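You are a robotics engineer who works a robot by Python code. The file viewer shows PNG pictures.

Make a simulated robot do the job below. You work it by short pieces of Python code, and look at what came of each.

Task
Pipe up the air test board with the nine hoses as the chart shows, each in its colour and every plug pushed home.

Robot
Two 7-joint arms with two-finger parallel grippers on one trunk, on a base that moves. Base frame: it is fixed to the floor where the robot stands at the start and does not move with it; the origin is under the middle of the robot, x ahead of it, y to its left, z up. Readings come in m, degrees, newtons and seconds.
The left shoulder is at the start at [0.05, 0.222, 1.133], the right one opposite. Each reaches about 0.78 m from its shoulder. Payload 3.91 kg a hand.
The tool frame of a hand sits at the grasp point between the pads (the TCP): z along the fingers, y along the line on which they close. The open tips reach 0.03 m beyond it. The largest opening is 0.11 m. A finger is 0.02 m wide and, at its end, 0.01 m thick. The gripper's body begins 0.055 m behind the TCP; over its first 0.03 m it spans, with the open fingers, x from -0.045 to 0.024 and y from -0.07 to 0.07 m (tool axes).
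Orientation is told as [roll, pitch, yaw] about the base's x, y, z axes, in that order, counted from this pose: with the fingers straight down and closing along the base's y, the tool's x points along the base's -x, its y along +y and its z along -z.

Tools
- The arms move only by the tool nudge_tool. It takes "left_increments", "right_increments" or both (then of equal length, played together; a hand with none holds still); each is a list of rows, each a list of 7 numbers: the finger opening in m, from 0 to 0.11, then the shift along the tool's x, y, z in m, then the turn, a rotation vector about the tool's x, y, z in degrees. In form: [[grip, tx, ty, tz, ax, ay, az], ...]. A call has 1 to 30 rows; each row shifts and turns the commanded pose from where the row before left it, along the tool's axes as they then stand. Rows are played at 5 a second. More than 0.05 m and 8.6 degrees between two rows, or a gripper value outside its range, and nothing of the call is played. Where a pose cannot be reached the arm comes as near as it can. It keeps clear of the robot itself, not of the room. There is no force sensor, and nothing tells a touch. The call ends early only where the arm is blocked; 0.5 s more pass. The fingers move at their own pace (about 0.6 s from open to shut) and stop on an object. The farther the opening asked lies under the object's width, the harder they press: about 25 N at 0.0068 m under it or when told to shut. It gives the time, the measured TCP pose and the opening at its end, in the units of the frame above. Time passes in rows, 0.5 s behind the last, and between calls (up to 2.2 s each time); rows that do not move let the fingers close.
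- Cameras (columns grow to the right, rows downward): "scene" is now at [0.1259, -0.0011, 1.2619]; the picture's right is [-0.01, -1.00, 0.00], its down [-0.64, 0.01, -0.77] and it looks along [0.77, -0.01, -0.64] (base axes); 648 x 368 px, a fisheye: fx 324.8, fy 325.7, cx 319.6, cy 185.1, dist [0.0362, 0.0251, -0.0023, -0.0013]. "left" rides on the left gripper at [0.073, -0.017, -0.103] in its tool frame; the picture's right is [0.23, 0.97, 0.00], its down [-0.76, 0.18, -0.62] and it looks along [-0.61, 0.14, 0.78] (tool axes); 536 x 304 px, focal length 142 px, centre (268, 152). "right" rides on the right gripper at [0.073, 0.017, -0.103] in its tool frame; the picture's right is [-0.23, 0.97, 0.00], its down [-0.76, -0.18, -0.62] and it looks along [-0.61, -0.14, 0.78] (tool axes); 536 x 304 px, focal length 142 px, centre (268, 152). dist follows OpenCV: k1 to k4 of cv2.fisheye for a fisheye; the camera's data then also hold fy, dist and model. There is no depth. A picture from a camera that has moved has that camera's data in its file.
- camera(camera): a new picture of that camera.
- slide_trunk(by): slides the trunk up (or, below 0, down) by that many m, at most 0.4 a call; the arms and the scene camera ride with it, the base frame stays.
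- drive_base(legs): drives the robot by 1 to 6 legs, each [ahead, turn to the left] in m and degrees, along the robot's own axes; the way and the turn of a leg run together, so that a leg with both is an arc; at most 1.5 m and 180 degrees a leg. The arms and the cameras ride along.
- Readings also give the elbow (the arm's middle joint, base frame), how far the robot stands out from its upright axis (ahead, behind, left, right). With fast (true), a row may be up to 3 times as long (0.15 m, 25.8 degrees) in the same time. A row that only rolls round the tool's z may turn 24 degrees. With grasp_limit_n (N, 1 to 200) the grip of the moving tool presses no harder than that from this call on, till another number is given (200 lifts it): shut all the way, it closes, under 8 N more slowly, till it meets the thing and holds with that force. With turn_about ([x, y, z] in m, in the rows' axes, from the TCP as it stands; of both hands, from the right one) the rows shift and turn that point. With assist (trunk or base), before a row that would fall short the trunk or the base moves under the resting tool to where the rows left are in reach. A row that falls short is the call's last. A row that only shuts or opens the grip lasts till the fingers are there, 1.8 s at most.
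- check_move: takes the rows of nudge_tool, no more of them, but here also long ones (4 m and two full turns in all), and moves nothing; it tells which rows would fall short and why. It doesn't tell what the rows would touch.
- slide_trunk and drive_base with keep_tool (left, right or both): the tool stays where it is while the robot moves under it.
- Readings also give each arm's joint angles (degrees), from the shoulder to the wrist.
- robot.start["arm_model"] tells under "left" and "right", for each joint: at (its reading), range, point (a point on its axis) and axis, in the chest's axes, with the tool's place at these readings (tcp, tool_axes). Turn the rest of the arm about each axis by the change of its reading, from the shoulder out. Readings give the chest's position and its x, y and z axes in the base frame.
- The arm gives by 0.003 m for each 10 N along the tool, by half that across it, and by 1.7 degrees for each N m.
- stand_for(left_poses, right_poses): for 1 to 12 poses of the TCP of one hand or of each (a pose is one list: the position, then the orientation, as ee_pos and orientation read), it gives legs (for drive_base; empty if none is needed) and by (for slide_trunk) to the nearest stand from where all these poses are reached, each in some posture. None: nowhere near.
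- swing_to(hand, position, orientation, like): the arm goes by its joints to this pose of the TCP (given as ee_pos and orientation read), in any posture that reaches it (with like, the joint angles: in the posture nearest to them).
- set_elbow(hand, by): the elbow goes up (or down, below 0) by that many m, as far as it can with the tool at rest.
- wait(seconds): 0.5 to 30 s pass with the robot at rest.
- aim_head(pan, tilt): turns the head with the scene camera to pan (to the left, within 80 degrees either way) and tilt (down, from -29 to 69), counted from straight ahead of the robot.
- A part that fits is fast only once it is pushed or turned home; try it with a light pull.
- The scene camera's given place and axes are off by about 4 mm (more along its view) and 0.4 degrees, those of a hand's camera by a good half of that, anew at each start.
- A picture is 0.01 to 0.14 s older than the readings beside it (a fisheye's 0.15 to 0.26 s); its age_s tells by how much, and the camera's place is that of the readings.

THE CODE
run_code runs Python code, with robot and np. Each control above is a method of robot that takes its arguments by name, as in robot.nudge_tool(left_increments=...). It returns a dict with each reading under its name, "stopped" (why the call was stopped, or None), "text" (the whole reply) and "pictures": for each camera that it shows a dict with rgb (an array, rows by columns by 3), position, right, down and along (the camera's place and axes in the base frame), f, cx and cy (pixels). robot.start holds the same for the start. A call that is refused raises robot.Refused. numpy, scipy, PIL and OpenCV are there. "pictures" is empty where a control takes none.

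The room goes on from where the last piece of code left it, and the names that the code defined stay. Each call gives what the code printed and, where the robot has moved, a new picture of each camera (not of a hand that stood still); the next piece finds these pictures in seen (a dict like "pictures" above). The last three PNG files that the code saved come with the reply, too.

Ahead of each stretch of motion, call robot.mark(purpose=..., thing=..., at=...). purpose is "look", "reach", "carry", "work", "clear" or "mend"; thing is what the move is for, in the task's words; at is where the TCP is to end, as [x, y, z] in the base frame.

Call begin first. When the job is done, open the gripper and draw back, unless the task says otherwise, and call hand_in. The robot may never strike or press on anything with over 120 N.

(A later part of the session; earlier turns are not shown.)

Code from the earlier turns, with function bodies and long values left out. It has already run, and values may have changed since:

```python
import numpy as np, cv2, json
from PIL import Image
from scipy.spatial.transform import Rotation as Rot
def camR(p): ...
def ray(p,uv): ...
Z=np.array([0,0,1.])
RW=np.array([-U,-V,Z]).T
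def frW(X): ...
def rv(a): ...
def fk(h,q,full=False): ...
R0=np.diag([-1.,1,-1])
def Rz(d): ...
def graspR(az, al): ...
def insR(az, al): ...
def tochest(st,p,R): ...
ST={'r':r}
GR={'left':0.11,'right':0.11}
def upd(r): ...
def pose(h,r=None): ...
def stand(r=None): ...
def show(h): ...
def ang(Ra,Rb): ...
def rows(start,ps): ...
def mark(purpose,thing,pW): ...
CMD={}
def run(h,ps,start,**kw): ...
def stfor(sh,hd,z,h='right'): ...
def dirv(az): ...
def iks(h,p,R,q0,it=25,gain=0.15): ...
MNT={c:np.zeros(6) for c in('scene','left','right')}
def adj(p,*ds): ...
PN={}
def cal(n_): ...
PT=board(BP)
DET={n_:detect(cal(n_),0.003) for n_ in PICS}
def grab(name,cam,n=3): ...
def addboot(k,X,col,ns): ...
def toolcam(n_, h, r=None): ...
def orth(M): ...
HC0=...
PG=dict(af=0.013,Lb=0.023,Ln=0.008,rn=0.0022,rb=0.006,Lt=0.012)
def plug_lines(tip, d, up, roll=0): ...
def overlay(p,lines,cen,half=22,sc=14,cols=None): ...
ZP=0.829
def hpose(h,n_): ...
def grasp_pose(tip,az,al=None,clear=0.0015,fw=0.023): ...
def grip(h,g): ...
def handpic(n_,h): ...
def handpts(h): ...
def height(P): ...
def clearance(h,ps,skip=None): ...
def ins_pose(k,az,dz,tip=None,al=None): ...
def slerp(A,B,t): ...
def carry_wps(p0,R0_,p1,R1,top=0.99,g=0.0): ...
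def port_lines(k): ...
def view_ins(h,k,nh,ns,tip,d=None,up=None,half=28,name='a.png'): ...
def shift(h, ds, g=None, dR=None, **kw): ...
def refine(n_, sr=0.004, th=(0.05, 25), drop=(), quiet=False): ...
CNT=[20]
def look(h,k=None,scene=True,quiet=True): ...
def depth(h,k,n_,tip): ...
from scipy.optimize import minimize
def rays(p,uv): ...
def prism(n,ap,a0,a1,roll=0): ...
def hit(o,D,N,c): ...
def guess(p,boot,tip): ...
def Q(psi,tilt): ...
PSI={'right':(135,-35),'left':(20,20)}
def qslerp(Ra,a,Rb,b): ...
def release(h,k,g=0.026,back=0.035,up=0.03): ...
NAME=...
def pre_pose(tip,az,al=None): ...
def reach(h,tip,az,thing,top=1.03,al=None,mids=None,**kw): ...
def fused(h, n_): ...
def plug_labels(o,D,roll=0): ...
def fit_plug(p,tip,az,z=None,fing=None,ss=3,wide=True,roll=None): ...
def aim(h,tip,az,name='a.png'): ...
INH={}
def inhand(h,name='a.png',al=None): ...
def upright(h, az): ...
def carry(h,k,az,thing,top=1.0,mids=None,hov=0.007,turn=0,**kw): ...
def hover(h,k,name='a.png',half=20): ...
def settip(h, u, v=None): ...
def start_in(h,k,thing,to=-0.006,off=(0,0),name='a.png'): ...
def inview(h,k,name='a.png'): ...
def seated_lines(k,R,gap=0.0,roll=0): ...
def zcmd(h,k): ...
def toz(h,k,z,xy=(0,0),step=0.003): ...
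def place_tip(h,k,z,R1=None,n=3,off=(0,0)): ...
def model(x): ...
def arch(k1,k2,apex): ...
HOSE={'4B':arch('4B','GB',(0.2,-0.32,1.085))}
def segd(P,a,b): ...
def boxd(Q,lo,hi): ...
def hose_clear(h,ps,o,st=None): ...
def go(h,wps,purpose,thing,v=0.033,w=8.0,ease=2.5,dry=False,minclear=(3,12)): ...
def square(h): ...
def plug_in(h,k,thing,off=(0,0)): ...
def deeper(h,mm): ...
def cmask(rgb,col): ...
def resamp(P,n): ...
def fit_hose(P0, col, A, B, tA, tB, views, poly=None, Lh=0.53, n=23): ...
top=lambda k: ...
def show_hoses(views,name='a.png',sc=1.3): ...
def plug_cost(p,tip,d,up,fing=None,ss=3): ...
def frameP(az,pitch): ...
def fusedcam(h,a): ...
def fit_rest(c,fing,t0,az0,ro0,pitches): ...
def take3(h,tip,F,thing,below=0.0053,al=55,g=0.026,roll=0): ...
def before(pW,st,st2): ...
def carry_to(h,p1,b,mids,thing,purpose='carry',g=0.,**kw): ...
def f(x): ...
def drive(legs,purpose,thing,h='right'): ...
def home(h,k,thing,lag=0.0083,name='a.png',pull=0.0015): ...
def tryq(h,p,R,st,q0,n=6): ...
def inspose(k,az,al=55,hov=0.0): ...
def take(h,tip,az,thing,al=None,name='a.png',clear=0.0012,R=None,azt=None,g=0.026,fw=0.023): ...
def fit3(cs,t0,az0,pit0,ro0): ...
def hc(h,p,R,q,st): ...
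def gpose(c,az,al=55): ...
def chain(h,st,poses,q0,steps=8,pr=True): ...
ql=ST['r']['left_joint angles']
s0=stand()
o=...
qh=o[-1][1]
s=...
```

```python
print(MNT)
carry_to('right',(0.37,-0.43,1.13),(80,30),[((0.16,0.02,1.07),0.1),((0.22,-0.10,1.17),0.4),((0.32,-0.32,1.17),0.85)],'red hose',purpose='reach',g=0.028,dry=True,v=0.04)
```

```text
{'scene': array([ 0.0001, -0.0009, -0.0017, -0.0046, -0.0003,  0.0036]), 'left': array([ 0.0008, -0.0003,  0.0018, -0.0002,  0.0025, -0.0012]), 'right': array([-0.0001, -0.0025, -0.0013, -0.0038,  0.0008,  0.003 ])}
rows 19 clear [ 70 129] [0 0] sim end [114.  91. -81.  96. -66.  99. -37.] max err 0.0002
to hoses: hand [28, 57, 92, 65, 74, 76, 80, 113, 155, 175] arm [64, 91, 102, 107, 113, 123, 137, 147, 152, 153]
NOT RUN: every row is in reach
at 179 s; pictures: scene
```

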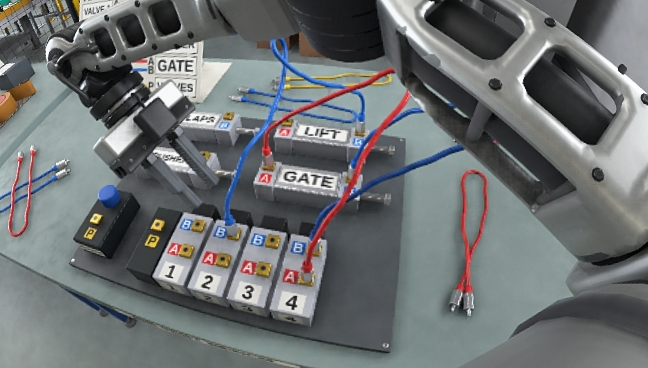

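```python
carry_to('right',(0.37,-0.43,1.13),(80,30),[((0.16,0.02,1.07),0.1),((0.22,-0.10,1.165),0.4),((0.32,-0.32,1.165),0.85)],'blue hose in valve 2 B',purpose='clear',g=0.028,v=0.04)
a,b=look('right'); print(a,b)
```

```text
rows 19 clear [ 70 129] [0 0] sim end [113.  91. -81.  96. -66.  99. -37.] max err 0.0002
to hoses: hand [27, 56, 92, 62, 71, 71, 75, 111, 154, 175] arm [64, 91, 102, 106, 112, 123, 137, 147, 152, 153]
>> right joints allow a turn about the tool's z of: [210.0, -130.0]
rows 19 err mm [ 0.2  0.  -2.3] deg [ 0.06  0.34 -0.05]
right p [ 0.3702 -0.43    1.1277] z [ 0.082  0.493 -0.866] x [0.154 0.852 0.5  ] w 0.0274 q [133.0, 90.9, -101.4, 95.9, -66.1, 98.7, -37.2] elb [ 0.144 -0.648  1.139] t 184.1
R71 S71
at 184 s; pictures: scene, right
```

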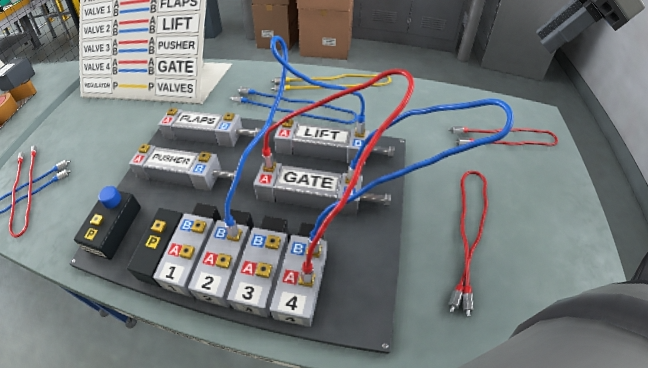

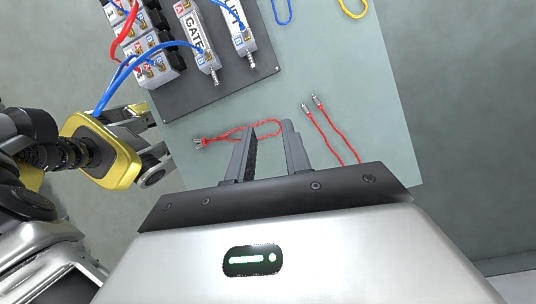

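```python
def R2ori(R): return Rot.from_matrix(RW@R@R0.T).as_euler('xyz',degrees=True)
print(R2ori(pose('left')[1]),ST['r']['left_orientation'])
HOSE['2B']=fit_hose(HOSE['2B'],'b',top('2B'),top('LB'),Z,Z,[cal('S71'),cal('R71')]); print(HOSE['2B'][::3].round(3).tolist())
s0=stand(); T1=np.array([s0[0],s0[1],-30,s0[3]]); print(s0)
pT=np.array([0.46,0.05,1.06]); RT=graspR(66,48); d=s0[2]-T1[2]; cen=np.array([s0[0],s0[1],0]); pN=Rz(d)@(pT-cen)+cen; RN=Rz(d)@RT
q,e=tryq('left',pN,RN,s0,[90,70,-105,80,40,-90,-50],1); q,e=iks('left',*tochest(s0,pN,RN),q); print(pN,q.round(0),e)
qa=np.array(ST['r']['left_joint angles'])
for t in np.linspace(0,1,7): p,R=fk('left',qa+(q-qa)*t); print((Rz(s0[2])@p+[s0[0],s0[1],s0[3]]).round(3))
```

```text
[ 0.2 20.  17.8] [0.2, 20.0, 17.8]
[[0.141, -0.032, 0.916], [0.142, -0.043, 0.955], [0.148, -0.059, 0.992], [0.165, -0.077, 1.024], [0.191, -0.091, 1.051], [0.222, -0.096, 1.077], [0.257, -0.086, 1.094], [0.292, -0.067, 1.088], [0.319, -0.063, 1.06], [0.332, -0.077, 1.025], [0.341, -0.106, 0.998], [0.357, -0.139, 0.98], [0.371, -0.166, 0.954], [0.382, -0.175, 0.916]]
[-0.1676 -0.2284 29.5374  1.1345]
[-0.0894  0.4537  1.06  ] [ 116.   74. -112.   97.   52. -112.  -73.] 9.228249431781397e-05
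[-0.154  0.355  1.101]
[-0.022  0.319  1.164]
[0.049 0.318 1.263]
[0.066 0.392 1.318]
[0.046 0.49  1.27 ]
[-0.009  0.521  1.149]
[-0.089  0.454  1.06 ]
at 184 s; pictures: none, as the robot has not moved
```

```python
pT=np.array([0.475,0.055,1.02]); RT=graspR(62,50); pN=Rz(d)@(pT-cen)+cen; RN=Rz(d)@RT
q,e=tryq('left',pN,RN,s0,[100,70,-105,80,40,-90,-50],1); print(q.round(0),e)
mark('reach','blue hose',pN)
r=upd(robot.swing_to(hand='left',position=[float(x) for x in frW(pN)],orientation=[float(x) for x in R2ori(RN)],like=[float(x) for x in q])); show('left')
CMD['left']=pose('left'); PSI['left']=(62+d,50)
if not r.get('stopped') and r['left_joint angles'][5]<0: drive([[0,-d]],'reach','blue hose',h='left')
```

```text
[ 103.   75. -104.   96.   46. -106.  -73.] 2.7839381287188623e-05
left p [-0.0863  0.4697  1.0196] z [-0.403  0.654 -0.64 ] x [-0.335  0.545  0.768] w 0.0304 q [98.2, 75.4, -98.2, 96.7, 44.2, -107.1, -74.5] elb [-0.292  0.28   1.143] t 189.6
stand [ -0.1681  -0.2266 -27.2353   1.1321] planned [ -0.1681  -0.2266 -30.    ] shoulders [-0.2252 -0.4469] [-0.022  -0.0521]
left p [0.4592 0.0855 1.0201] z [ 0.33   0.696 -0.637] x [0.272 0.577 0.771] w 0.0304 q [98.1, 75.4, -98.0, 96.8, 44.2, -107.2, -74.4] elb [0.193 0.156 1.144] t 192.7
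at 193 s; pictures: scene, right, left
```

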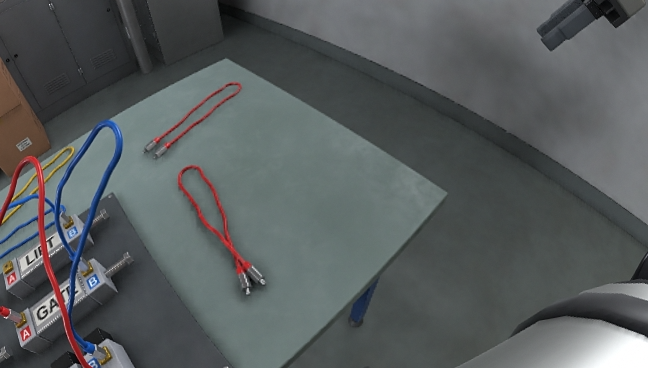

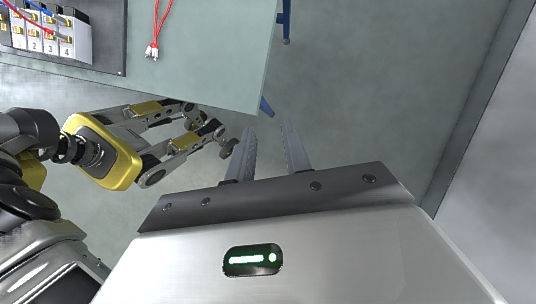

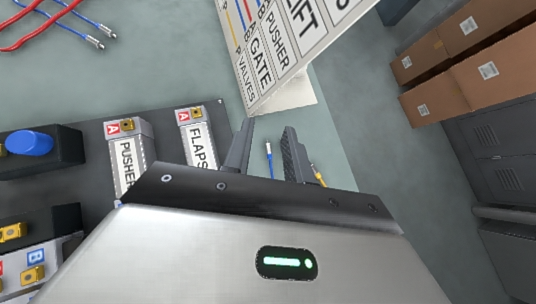

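```python
grab('Sred','scene',3); refine('Sred',0.003,(0.13,15),quiet=False); grab('Rred','right',2); refine('Rred',quiet=False)
mark('look','board',CMD['left'][0]); r=upd(robot.aim_head(pan=48,tilt=48))
h='left'; a,b=look(h,quiet=False); print(a,b); p,R,dd=fused(h,a); print(dd)
```

```text
Sred [-0.5  0.1 -0.4] [-0.03 -0.09 -0.  ] 5
Rred [-0.1  0.3  0.1] [-0.04  0.02 -0.08] {'h1A': [-0.1, 0.1], 'h2A': [0.7, 0.3], 'h3A': [-1.3, -0.9]}
L72 [-1.1  0.1 -0.3] [-0.03 -0.07  0.06] {'h1B': [0.0, -0.1], 'l1B': [-0.5, 0.1], 'hPA': [0.0, -0.0], 'lPA': [-0.3, 0.2], 'hFA': [0.1, 0.0], 'lFA': [-0.0, 0.1], 'hVP': [0.3, -0.3]}
S72 [ 0.1 -0.3 -0.4] [-0.01  0.06  0.06] 20
L72 S72
[[ 0.1  0.1 -0.1]
 [ 0.4  0.9 -0.2]]
at 194 s; pictures: scene
```

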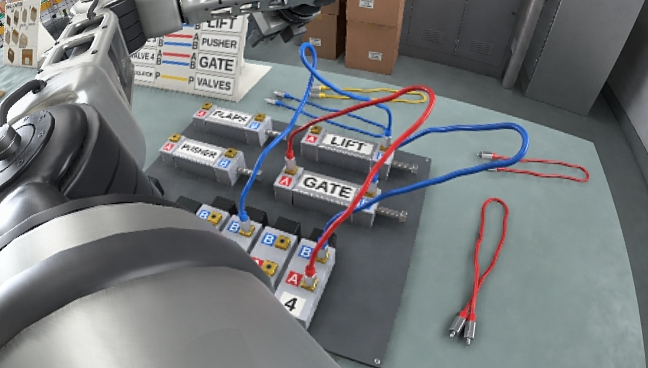

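```python
h='left'; CMD[h]=(p,R); print(PSI[h],GR[h])
for az in (66,72,78,84):
    gP,gR=gpose((0.506,0.108),az); q,e=tryq(h,gP,gR,stand(),ST['r']['left_joint angles']); print(az,q.round(0),round(e,4),clearance(h,[(gP,gR,0)]).ravel(),hc(h,gP,gR,q,stand())[:2])
Bm1=np.r_[np.array([0.506,0.108])+0.023*dirv(86)[:2],ZP]
tipv=np.r_[np.array([0.506,0.108])+0.023*dirv(80)[:2],ZP]
reach(h,tipv,80,'blue hose',mids=[((0.485,0.075,0.95),0.6)],dry=True)
```

```text
(np.float64(64.7647496623823), 50) 0.03
66 [  78.   61. -107.   75.   40.  -87.  -58.] 0.0001 [  1 -17] (66, 42)
72 [  77.   58. -106.   69.   43.  -90.  -56.] 0.0001 [  1 -17] (76, 39)
78 [  77.   54. -105.   62.   46.  -92.  -56.] 0.0 [ 1 11] (88, 36)
84 [  76.   51. -104.   55.   49.  -94.  -55.] 0.0 [ 1 11] (102, 31)
rows 7 clear [39 48] [6 6] sim end [  79.   54. -101.   66.   46. -100.  -56.] max err 0.0001
to hoses: hand [60, 63, 75, 77] arm [51, 37, 25, 21]
NOT RUN: every row is in reach
at 194 s; pictures: scene
```

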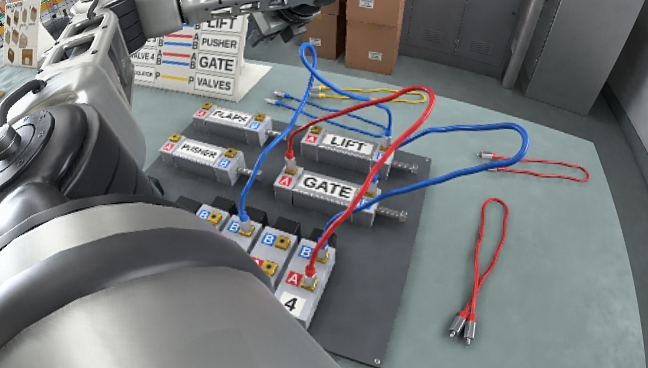

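```python
tipv=np.r_[np.array([0.506,0.108])+0.023*dirv(84)[:2],ZP]
if reach(h,tipv,84,'blue hose',mids=[((0.485,0.075,0.95),0.6)]): t,az=aim(h,Bm1,86)
```

```text
rows 7 clear [39 48] [6 6] sim end [  79.   51. -101.   60.   47. -101.  -56.] max err 0.0002
to hoses: hand [60, 67, 84, 88] arm [51, 38, 26, 19]
>> left joints allow a turn about the tool's z of: [120.0, -240.0]
rows 7 err mm [ 0.1 -0.4  0.2] deg [-0.11 -0.1   0.29]
left p [0.5016 0.0645 0.8868] z [ 0.083  0.814 -0.575] x [0.056 0.572 0.818] w 0.0264 q [78.9, 51.5, -99.7, 60.1, 46.9, -101.2, -56.2] elb [0.255 0.055 1.093] t 196.4
spread [[-1.0, 0.8, -0.0], [0.5, 1.1, -0.4]]
plug [0.5081 0.1332 0.829 ] 82.3 8.81 roll 4 moved [0.5 2.2 0. ] -3.7
at 196 s; pictures: scene, left, a.png
```

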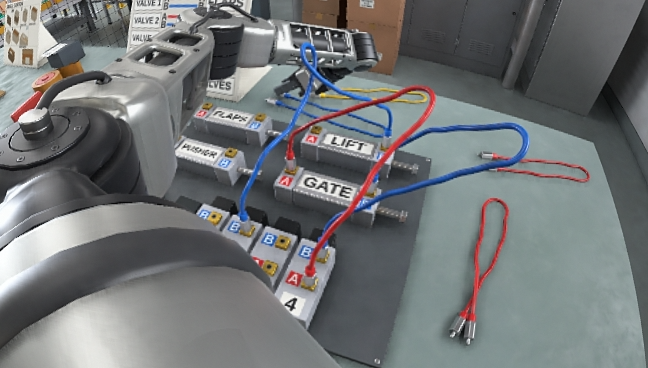

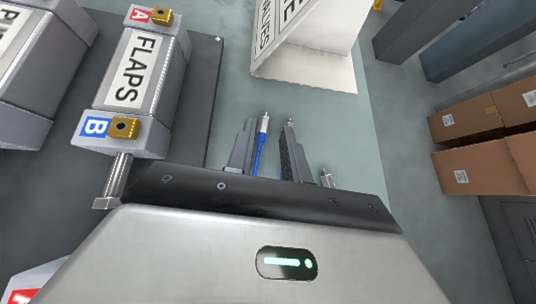

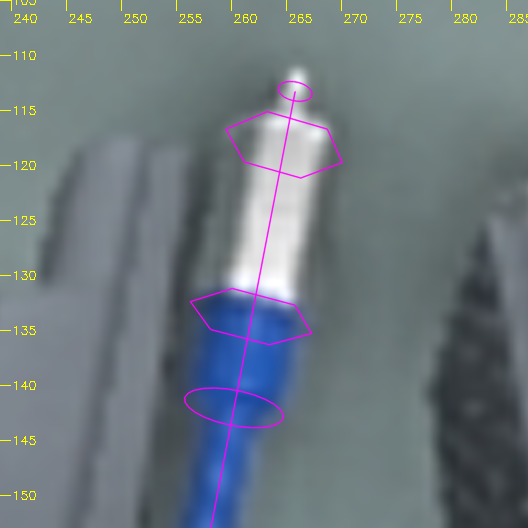

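```python
take(h,t,az,'blue hose')
```

```text
>> left joints allow a turn about the tool's z of: [120.0, -240.0]
rows 8 err mm [ 0.8 -0.4  0.4] deg [-0.21 -0.09  0.08]
left p [0.5034 0.0914 0.8495] z [ 0.109  0.81  -0.576] x [0.075 0.572 0.817] w 0.0141 q [75.3, 52.3, -102.4, 57.1, 47.2, -93.5, -55.8] elb [0.25  0.059 1.081] t 198.3
spread [[-0.7, 1.0, 1.4], [-0.9, -0.1, 0.7]] corner above table mm 2.3
in hand [ 6.6  0.3 46.2] [0.576 0.006 0.817] roll 3 7.96 px [268.6 117.1]
at 198 s; pictures: scene, left, a.png
```

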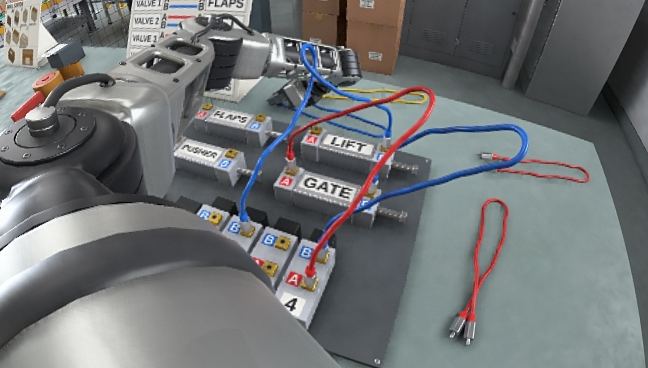

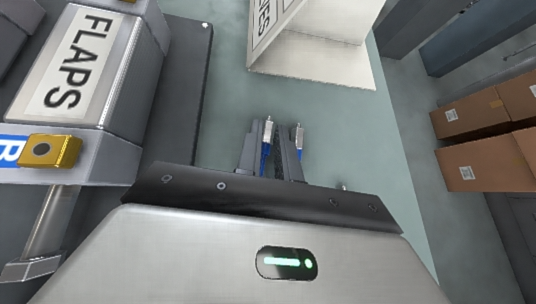

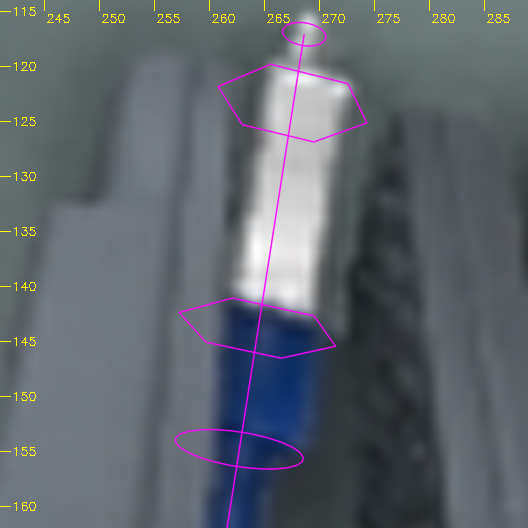

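```python
square(h)
M=[((0.50,0.095,0.915),0.06),((0.40,0.10,0.995),0.55),((0.285,0.098,0.968),0.97)]
carry(h,'PB',-100,'blue hose',mids=M)
```

```text
rows 18 clear [ 5 15] [0 0] sim end [ 89. 114. -99.  99. 124. -81. -94.] max err 0.0002
to hoses: hand [98, 98, 100, 90, 109, 128, 137, 119, 112] arm [34, 39, 62, 98, 137, 152, 159, 162, 162]
>> left joints allow a turn about the tool's z of: [80.0, -290.0]
rows 18 err mm [ 2.  -3.   0.4] deg [0.29 0.09 0.18]
left p [0.278  0.0926 0.9291] z [-0.101 -0.563 -0.82 ] x [ 0.137  0.809 -0.572] w 0.0141 q [94.8, 114.8, -101.1, 99.8, 121.9, -83.4, -91.1] elb [0.011 0.243 1.118] t 202.2
marks ['h1A', 'l1A', 'h1B', 'h2A', 'h3B', 'lPB', 'hFB', 'lFB', 'hVP']
tip-hole mm [-0.  -2.3  8.1] axis [-0.001  0.003 -1.   ] hole px resid None
at 202 s; pictures: scene, left, a.png
```

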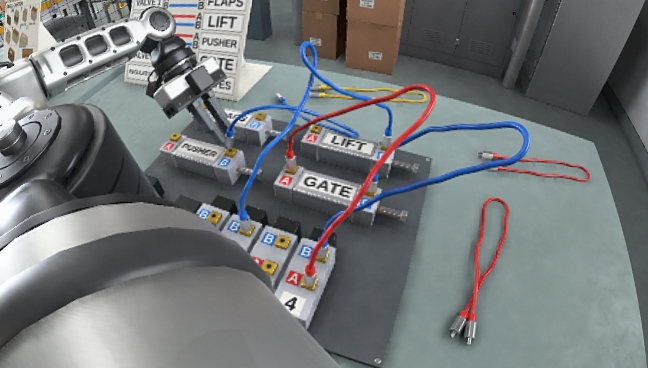

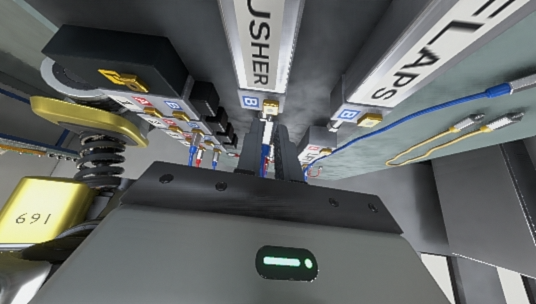

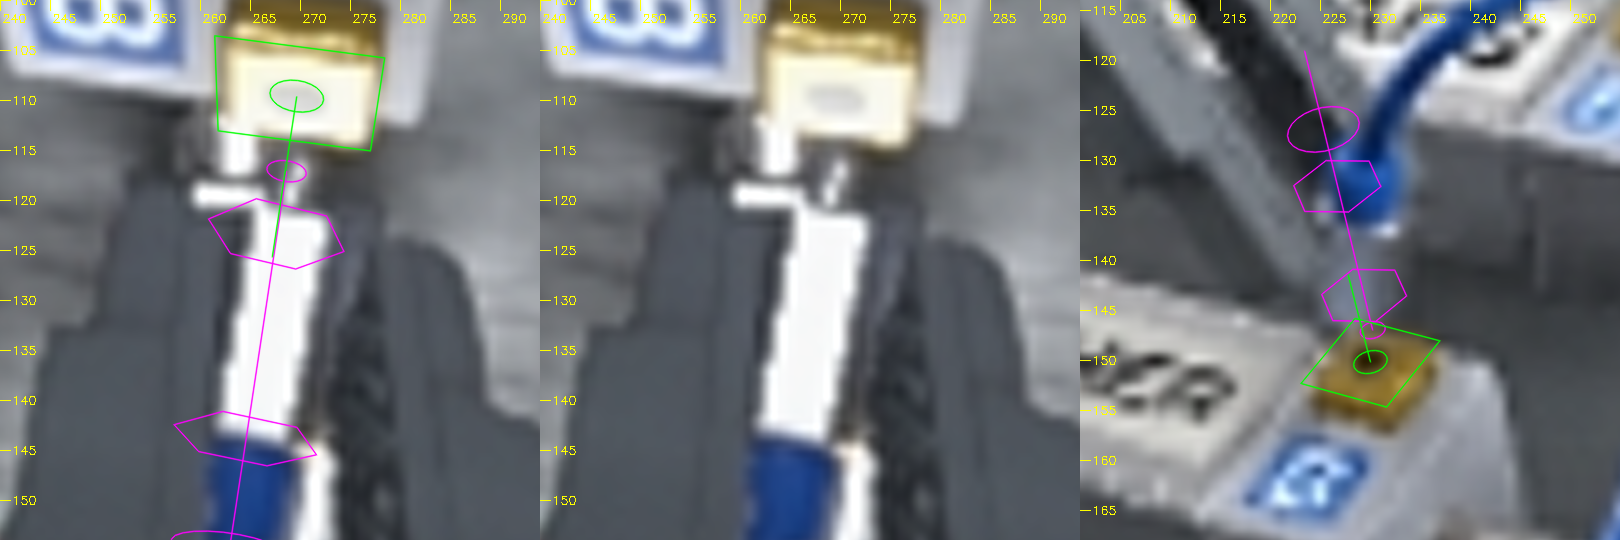

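```python
a='L%d'%CNT[0]; b='S%d'%CNT[0]; print(a,b); print(PG)
p,R=CMD[h]; I=INH[h]; cen=PT['hPB']+[0,0,0.03]
ims=[]
for ang_ in (10,17,24):
    piv=I['tip']-0.022*I['d']; Rr=rv(np.array([0,1.,0])*np.radians(ang_)); dd=Rr@I['d']; tt=piv+0.022*dd
    L=plug_lines(p+R@tt,R@dd,R@Rr@I['up'],-I['roll']); ims.append(np.vstack([overlay(cal(b),L,cen,20,11),overlay(cal(a),L,cen,20,11)])); print(ang_,(R@dd).round(3))
ims.append(np.vstack([overlay(cal(b),[],cen,20,11),overlay(cal(a),[],cen,20,11)]))
Image.fromarray(np.hstack(ims)).save('a.png')
Image.fromarray(cv2.resize(cal(b)['rgb'][60:190,170:400],None,fx=5,fy=5,interpolation=cv2.INTER_CUBIC)).save('b.png')
```

```text
L75 S75
{'af': 0.0133, 'Lb': 0.024, 'Ln': 0.008, 'rn': 0.0022, 'rb': 0.006, 'Lt': 0.012}
10 [ 0.029  0.174 -0.984]
17 [ 0.05   0.291 -0.955]
24 [ 0.07   0.403 -0.912]
at 202 s; pictures: a.png, b.png
```

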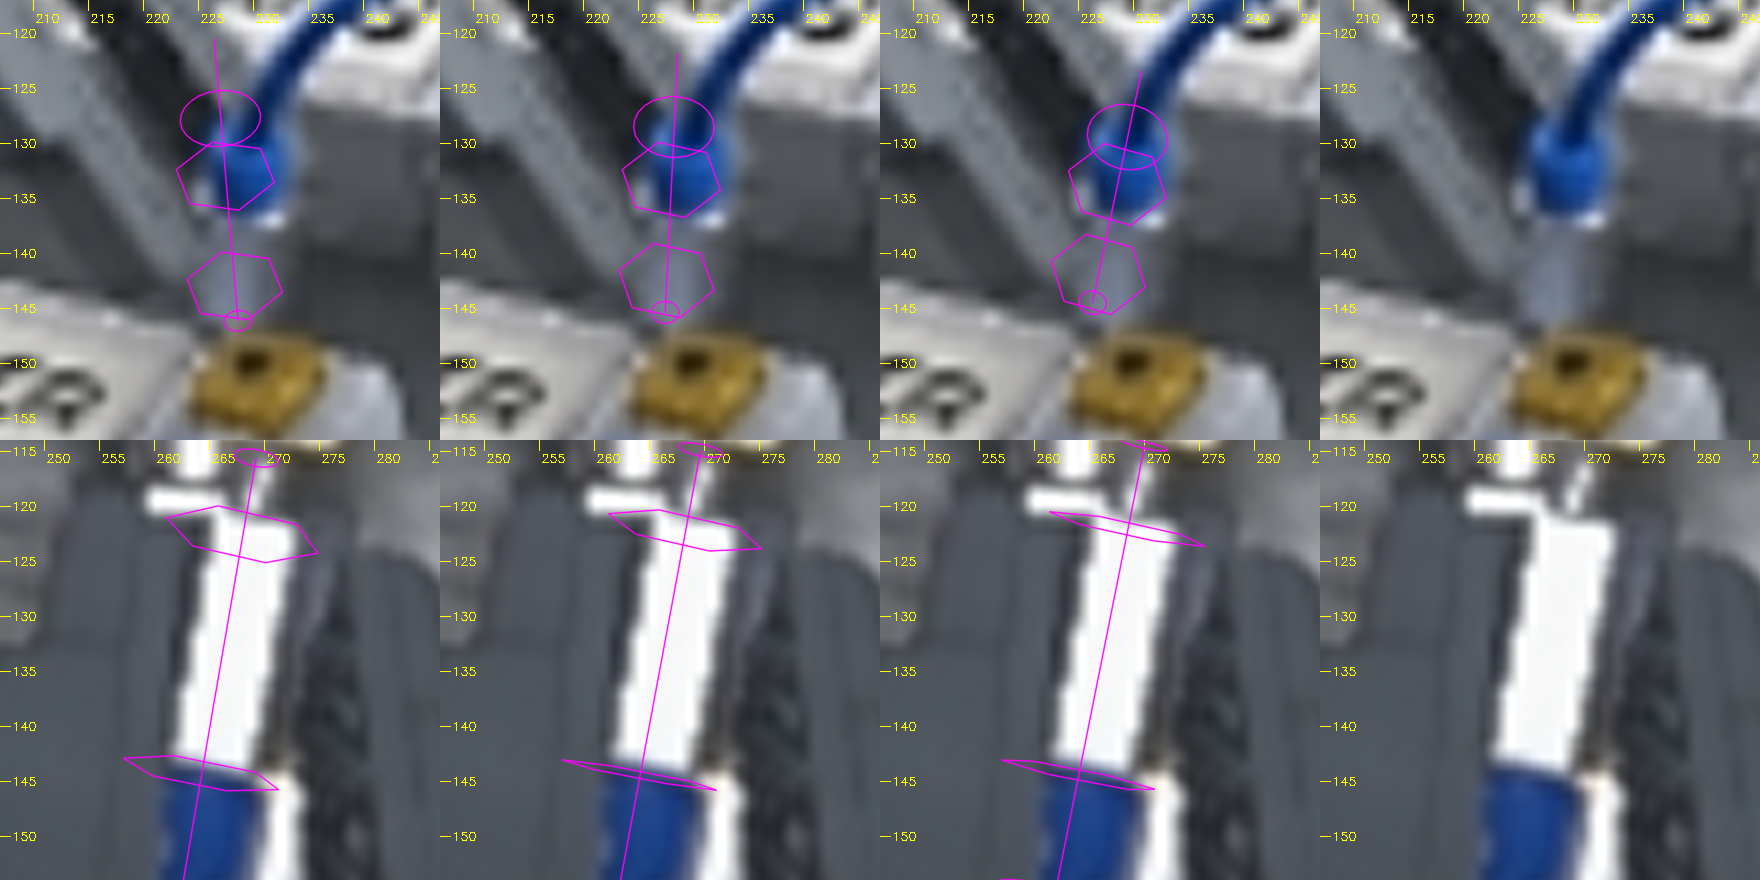

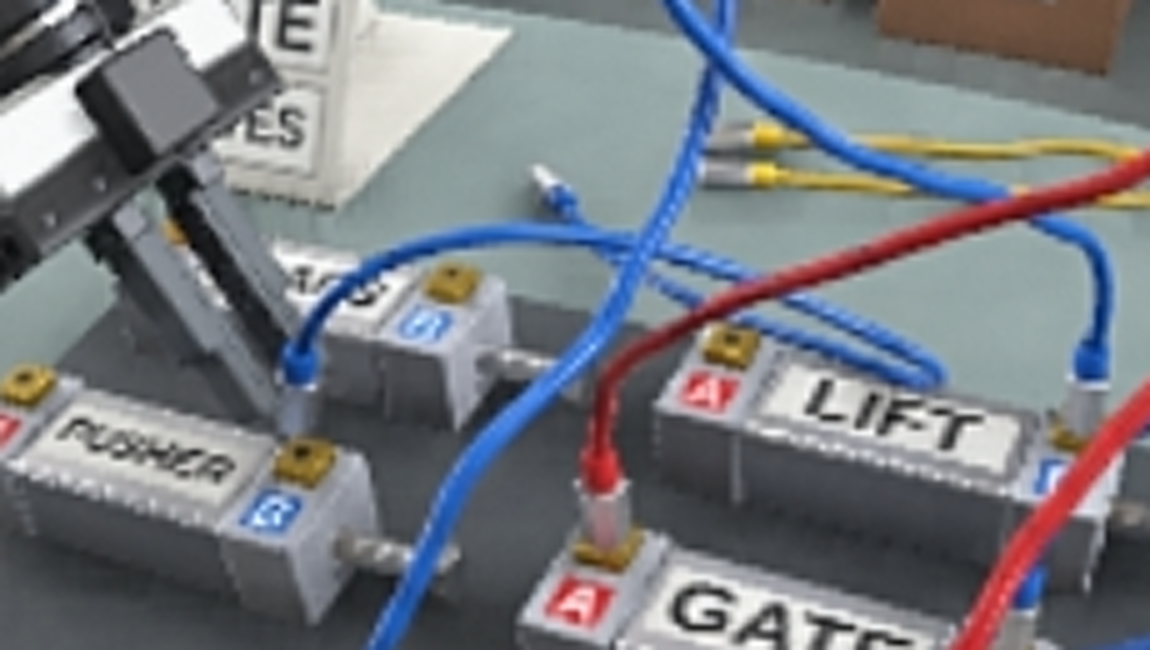

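```python
def fit_inhand(h,a,b,ang0=0,ro=None,name='a.png',setit=False):
    p,R=hpose(h,a); I=INH[h]; fing=(p,R,ST['r'][h+'_gripper_width']); ro=I['roll'] if ro is None else ro
    def un(x):
        piv=I['tip']-0.02*I['d']; Rr=rv(np.array([0,1.,0])*np.radians(ang0+4*x[0])); dd=Rr@I['d']; up=Rr@I['up']; up=up-dd*(up@dd); up/=np.linalg.norm(up)
        return piv+0.02*dd+1e-3*(x[1]*dd+x[2]*up+x[3]*np.array([0,.5,0])),dd,up
    t,dd,up=un(np.zeros(4)); cfs=[plug_cost(cal(v),p+R@t,R@dd,R@up,fing) for v in (a,b)]
    def cost(x):
        t,dd,up=un(x); G=R@np.array([dd,np.cross(up,dd),up]).T; o=1e-3*(x[4]*np.array(cal(b)['right'])+x[5]*np.array(cal(b)['down']))*0.5
        return cfs[0](p+R@t,G,ro)+cfs[1](p+R@t+o,G,ro)+0.15*(x[4]**2+x[5]**2)
    x=np.zeros(6)
    for k in range(3): s_=minimize(cost,x,method='Nelder-Mead',options=dict(initial_simplex=np.r_[[x],x+np.eye(6)*(1,-.7,.4)[k]],maxfev=160)); x=s_.x
    t,dd,up=un(x); cor=np.array([-0.01,0,0.03]); print('tilt',round(ang0+4*x[0],1),'tip',(t*1e3).round(1),'d',dd.round(3),'corner: from tip',round((t-cor)@dd*1e3,1),'beyond axis',round((t-cor)@up*1e3,1),x.round(1),round(s_.fun,2))
    L=plug_lines(p+R@t,R@dd,R@up,-ro); cen=p+R@(t-0.02*dd)
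    Image.fromarray(np.hstack([overlay(cal(b),L,cen,20,11),overlay(cal(b),[],cen,20,11),overlay(cal(a),L,cen,24,10)[:440,:440],overlay(cal(a),[],cen,24,10)[:440,:440]])).save(name)
    out=dict(I,tip=t,d=dd,up=up)
    if setit: INH[h]=out
    return out
I2=fit_inhand(h,a,b,20); I=INH[h]; print('before: from tip',(I['tip']-[-0.01,0,0.03])@I['d'],(I['tip']-[-0.01,0,0.03])@I['up'])
```

```text
tilt 22.0 tip [11.2  1.  44.1] d [0.841 0.002 0.542] corner: from tip 25.5 beyond axis -0.3 [ 0.5  1.2 -3.2  1.3  0.   0.4] 35.06
before: from tip 0.022847857073272235 0.0042468885108703025
at 202 s; pictures: a.png
```

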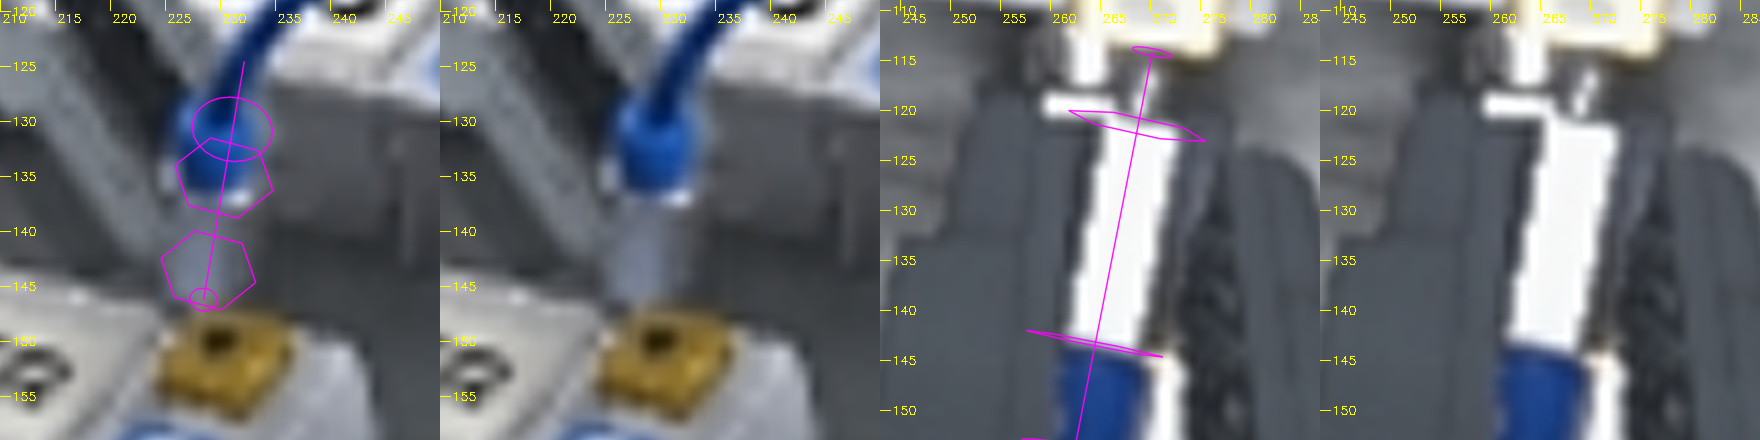

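```python
p,R=hpose(h,a); cS=cal(b)
def onplane(c,uv,p,R,y0=0.0005):
    o=R.T@(c['position']-p); d=R.T@ray(c,uv); return o+d*(y0-o[1])/d[1]
K=[onplane(cS,uv,p,R) for uv in ((229.7,129.9),(228.8,133.6),(228,143))]; print(np.array(K)*1e3)
def pose_try(ang_,s,o):
    piv=I['tip']-0.02*I['d']; Rr=rv(np.array([0,1.,0])*np.radians(ang_)); dd=Rr@I['d']; up=Rr@I['up']; return piv+0.02*dd+1e-3*(s*dd+o*up+np.array([0,.3,0])),dd,up
ims=[]
for ang_,s,o in ((17,0,-1.5),(20,0,-1.5),(20,0,-2.3),(23,0,-1.5)):
    t,dd,up=pose_try(ang_,s,o); L=plug_lines(p+R@t,R@dd,R@up,-I['roll']); ims.append(np.vstack([overlay(cS,L,cen*0+PT['hPB']+[0,0,0.03],16,14),overlay(cal(a),L,PT['hPB']+[0,0,0.025],22.4,10)[:448,:448]]))
Image.fromarray(np.hstack(ims)).save('a.png')
for az in (-100,-115):
    t,dd,up=pose_try(20,0,-1.5); R1=insR(az,55); R1=rv(np.cross(R1@dd,-Z)/np.linalg.norm(np.cross(R1@dd,-Z))*np.arccos(-(R1@dd)[2]))@R1; p1=PT['hPB']+[0,0,-0.008]-R1@t
    q,e=tryq(h,p1,R1,stand(),ST['r']['left_joint angles']); print(az,q.round(0),e,clearance(h,[(p1,R1,0)]).ravel(),(p1+R1@HC0[h][0]).round(3))
```

```text
[[-24.2734   0.5     17.9796]
 [-15.1637   0.5     23.1942]
 [  5.1943   0.5     38.1168]]
-100 [  96.  110. -116.   83.  144.  -86. -112.] 4.070006002968879e-05 [-1 33] [0.282 0.231 0.904]
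-115 [  94.  100. -117.   75.  144.  -96. -122.] 7.571414335936343e-05 [-1 33] [0.322 0.223 0.904]
at 202 s; pictures: a.png
```

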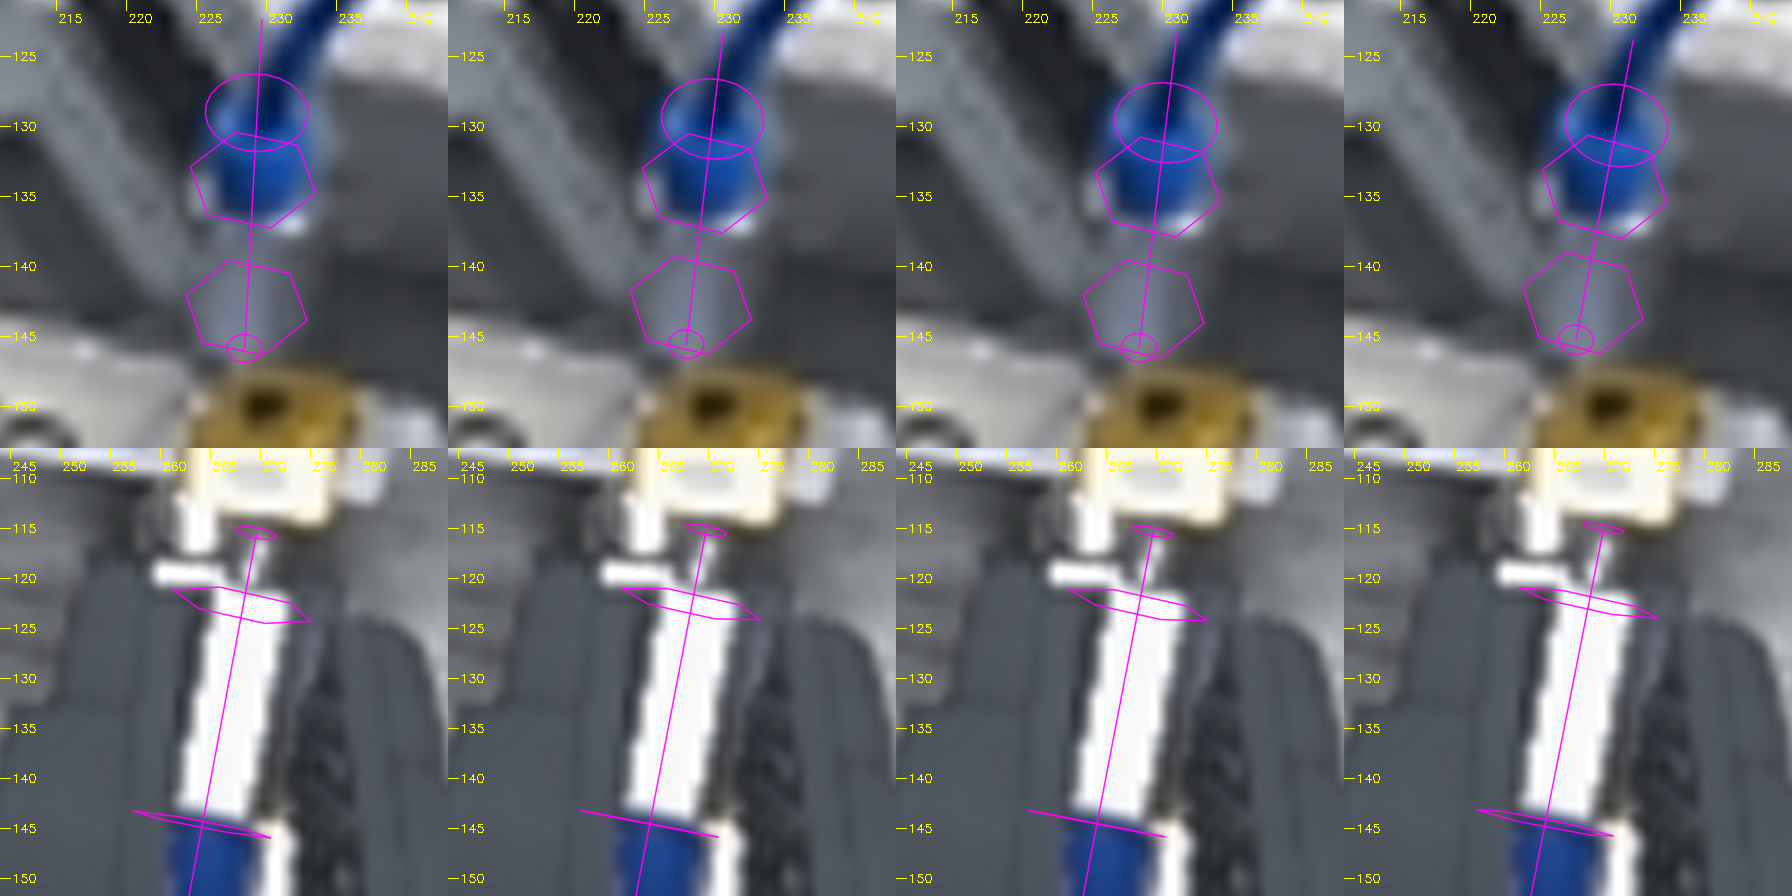

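```python
t,dd,up=pose_try(19,0.3,-1.5); I0=dict(INH[h]); INH[h]=dict(I0,tip=t,d=dd,up=up)
def upright(h,az):
    R=insR(az,PSI[h][1] if PSI[h][1]>0 else 90+PSI[h][1]); d=R@INH[h]['d']; c=np.cross(d,-Z); n=np.linalg.norm(c)
    return rv(c*(np.arcsin(n)/n if n>1e-9 else 0))@R
def restand(h,k,az,thing,hov=0.006,purpose='carry'):
    p0,R0_=CMD[h]; R1=upright(h,az); T0=p0+R0_@INH[h]['tip']; T1_=PT['h'+k]+[0,0,hov]; n=max(3,int(np.ceil(ang(R0_,R1)/5.5))+1); ps=[]
    for u in np.linspace(0,1,n+1)[1:]:
        u=0.5*u+0.5*(3*u*u-2*u**3); Ru=slerp(R0_,R1,u); ps.append((T0+(T1_-T0)*u-Ru@INH[h]['tip'],Ru,0.))
    tx=robot.check_move(**{h+'_increments':rows((p0,R0_),ps)})['text']; assert 'every row is in reach' in tx,tx
    mark(purpose,thing+' to '+NAME[k],ps[-1][0]); run(h,ps,(p0,R0_)); return hover(h,k)
restand(h,'PB',-104,'blue hose',purpose='mend')
```

```text
>> left joints allow a turn about the tool's z of: [70.0, -300.0]
rows 5 err mm [ 0.6  1.3 -0. ] deg [-0.08 -0.21  0.23]
left p [0.2795 0.1038 0.9199] z [-0.192 -0.788 -0.585] x [ 0.141  0.568 -0.811] w 0.0141 q [98.5, 109.4, -113.8, 82.4, 141.5, -90.6, -110.5] elb [0.042 0.237 1.114] t 203.8
marks ['h1A', 'h1B', 'hLA', 'hVP']
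tip-hole mm [1.3 2.6 7.5] axis [ 0.004  0.001 -1.   ] hole px resid None
at 204 s; pictures: scene, left, a.png
```

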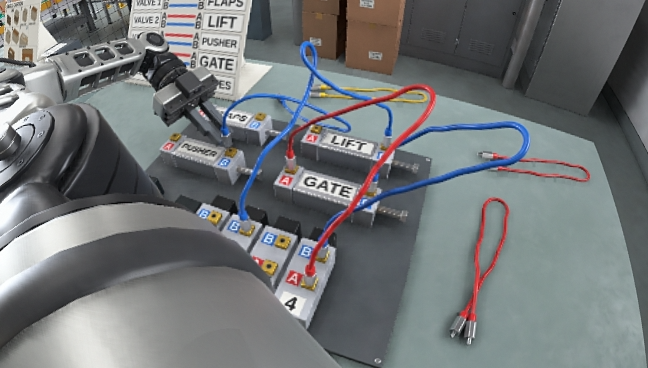

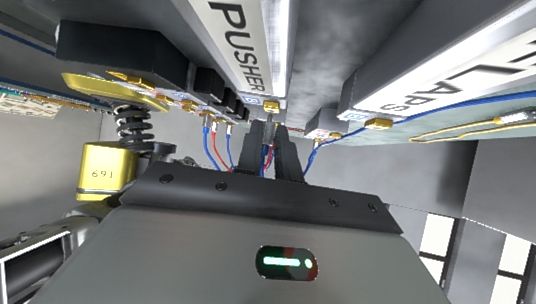

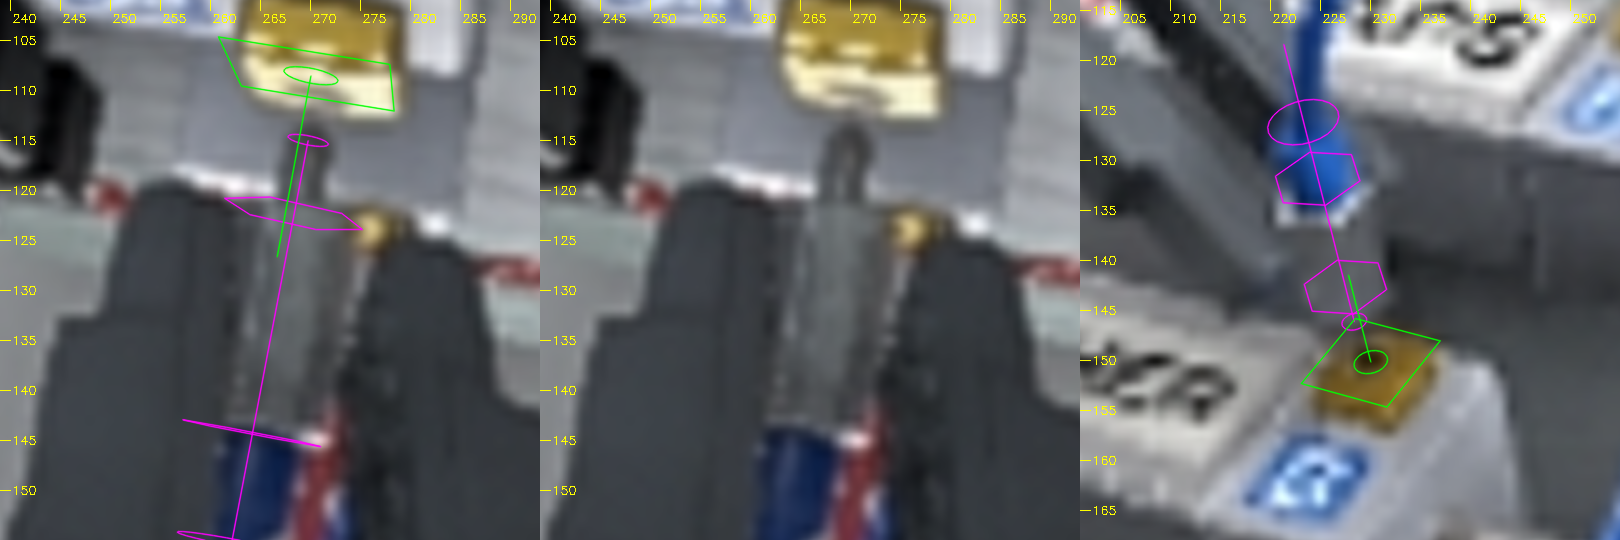

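```python
a='L%d'%CNT[0]; b='S%d'%CNT[0]; PN.pop(a,None); DET[a]={}
def anchor(h,a,k,uv):
    # shift the picture's pose across the line of sight so that the port's hole falls on uv
    c=cal(a); X=PT['h'+k]; d=ray(c,uv); sh=(X-c['position'])-d*((X-c['position'])@d); x=PN.get(a,np.zeros(6)).copy(); x[:3]+=camR(c).T@sh; PN[a]=x; return sh,d
sh,dv=anchor(h,a,'PB',(270.6,110.0)); print(sh*1e3,dv); p,R=hpose(h,a); I=INH[h]; settip(h,269.8); print('tip-hole',(p+R@I['tip']-PT['hPB'])*1e3)
cf=plug_cost(cal(b),p+R@I['tip'],R@I['d'],R@I['up'],(p,R,0.0141)); G=R@np.array([I['d'],np.cross(I['up'],I['d']),I['up']]).T
print([(s,round(cf(p+R@I['tip']+s*1e-3*dv,G,I['roll']),2)) for s in np.arange(-3,3.1,0.5)])
ims=[overlay(cal(b),plug_lines(p+R@I['tip']+s*1e-3*dv,R@I['d'],R@I['up'],-I['roll'])+port_lines('PB'),PT['hPB']+[0,0,0.025],18,12,[(255,0,255)]*5+[(0,255,0)]*3) for s in (0,1.5)]+[overlay(cal(b),[],PT['hPB']+[0,0,0.025],18,12),overlay(cal(a),plug_lines(p+R@I['tip'],R@I['d'],R@I['up'],-I['roll'])+port_lines('PB'),PT['hPB']+[0,0,0.01],18,12,[(255,0,255)]*5+[(0,255,0)]*3)]
Image.fromarray(np.hstack(ims)).save('a.png')
```

```text
[-0.6471  0.4479 -1.3842] [-0.1279 -0.9596 -0.2507]
tip-hole [0.538  2.9941 6.1846]
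[(np.float64(-3.0), np.float64(14.29)), (np.float64(-2.5), np.float64(14.26)), (np.float64(-2.0), np.float64(14.28)), (np.float64(-1.5), np.float64(14.27)), (np.float64(-1.0), np.float64(14.06)), (np.float64(-0.5), np.float64(13.78)), (np.float64(0.0), np.float64(13.74)), (np.float64(0.5), np.float64(13.65)), (np.float64(1.0), np.float64(13.54)), (np.float64(1.5), np.float64(13.64)), (np.float64(2.0), np.float64(13.66)), (np.float64(2.5), np.float64(13.75)), (np.float64(3.0), np.float64(13.86))]
at 204 s; pictures: a.png
```

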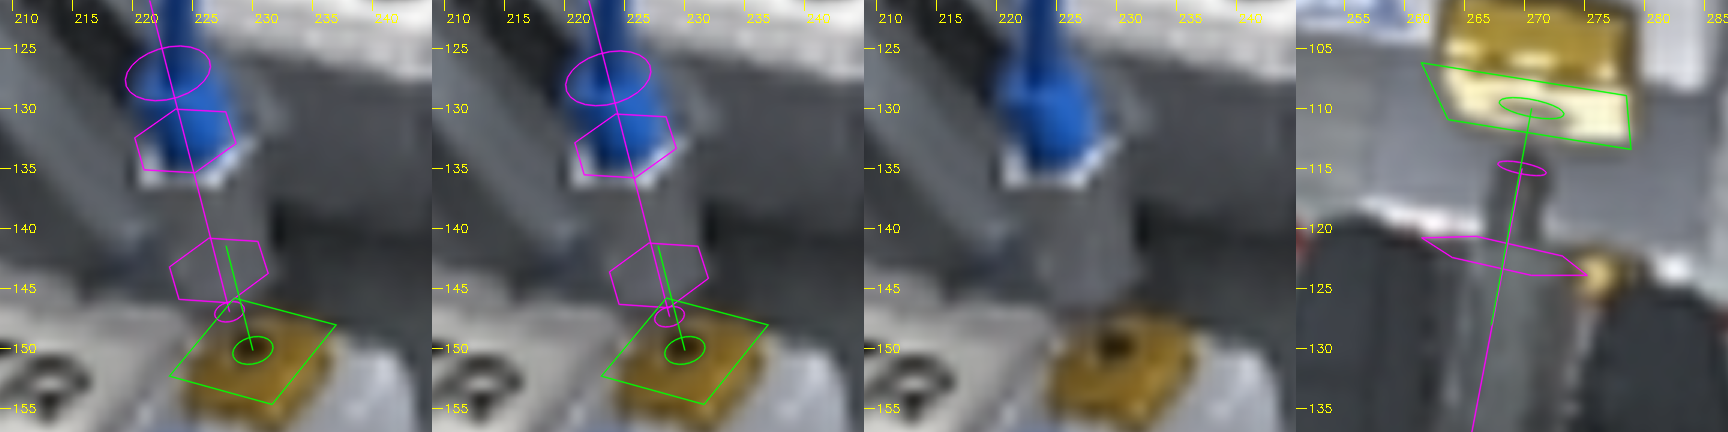

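```python
CMD[h]=(p+0.0013*dv,R); e=start_in(h,'PB','blue hose',to=-0.007)
a='L%d'%CNT[0]; b='S%d'%CNT[0]; p,R=CMD[h]; print(list(DET.get(a,{})))
Image.fromarray(np.hstack([overlay(cal(b),seated_lines('PB',R,gap=0.004),PT['hPB']+[0,0,0.02],18,12),overlay(cal(b),[],PT['hPB']+[0,0,0.02],18,12)])).save('b.png')
```

```text
correct [0.4 1.7 5.9]
>> left joints allow a turn about the tool's z of: [70.0, -300.0]
rows 6 err mm [ 1.  -0.4  3.2] deg [-0.88  0.31 -0.23]
left p [0.2796 0.1022 0.9102] z [-0.199 -0.795 -0.574] x [ 0.14   0.556 -0.819] w 0.0141 q [102.5, 108.6, -119.4, 81.0, 141.6, -90.2, -112.1] elb [0.042 0.237 1.107] t 205.8
tip-hole [ 0.3 -2.  -2.4] lag [ 0.6 -1.5  4.1]
['h1A']
at 206 s; pictures: scene, left, a.png, b.png
```

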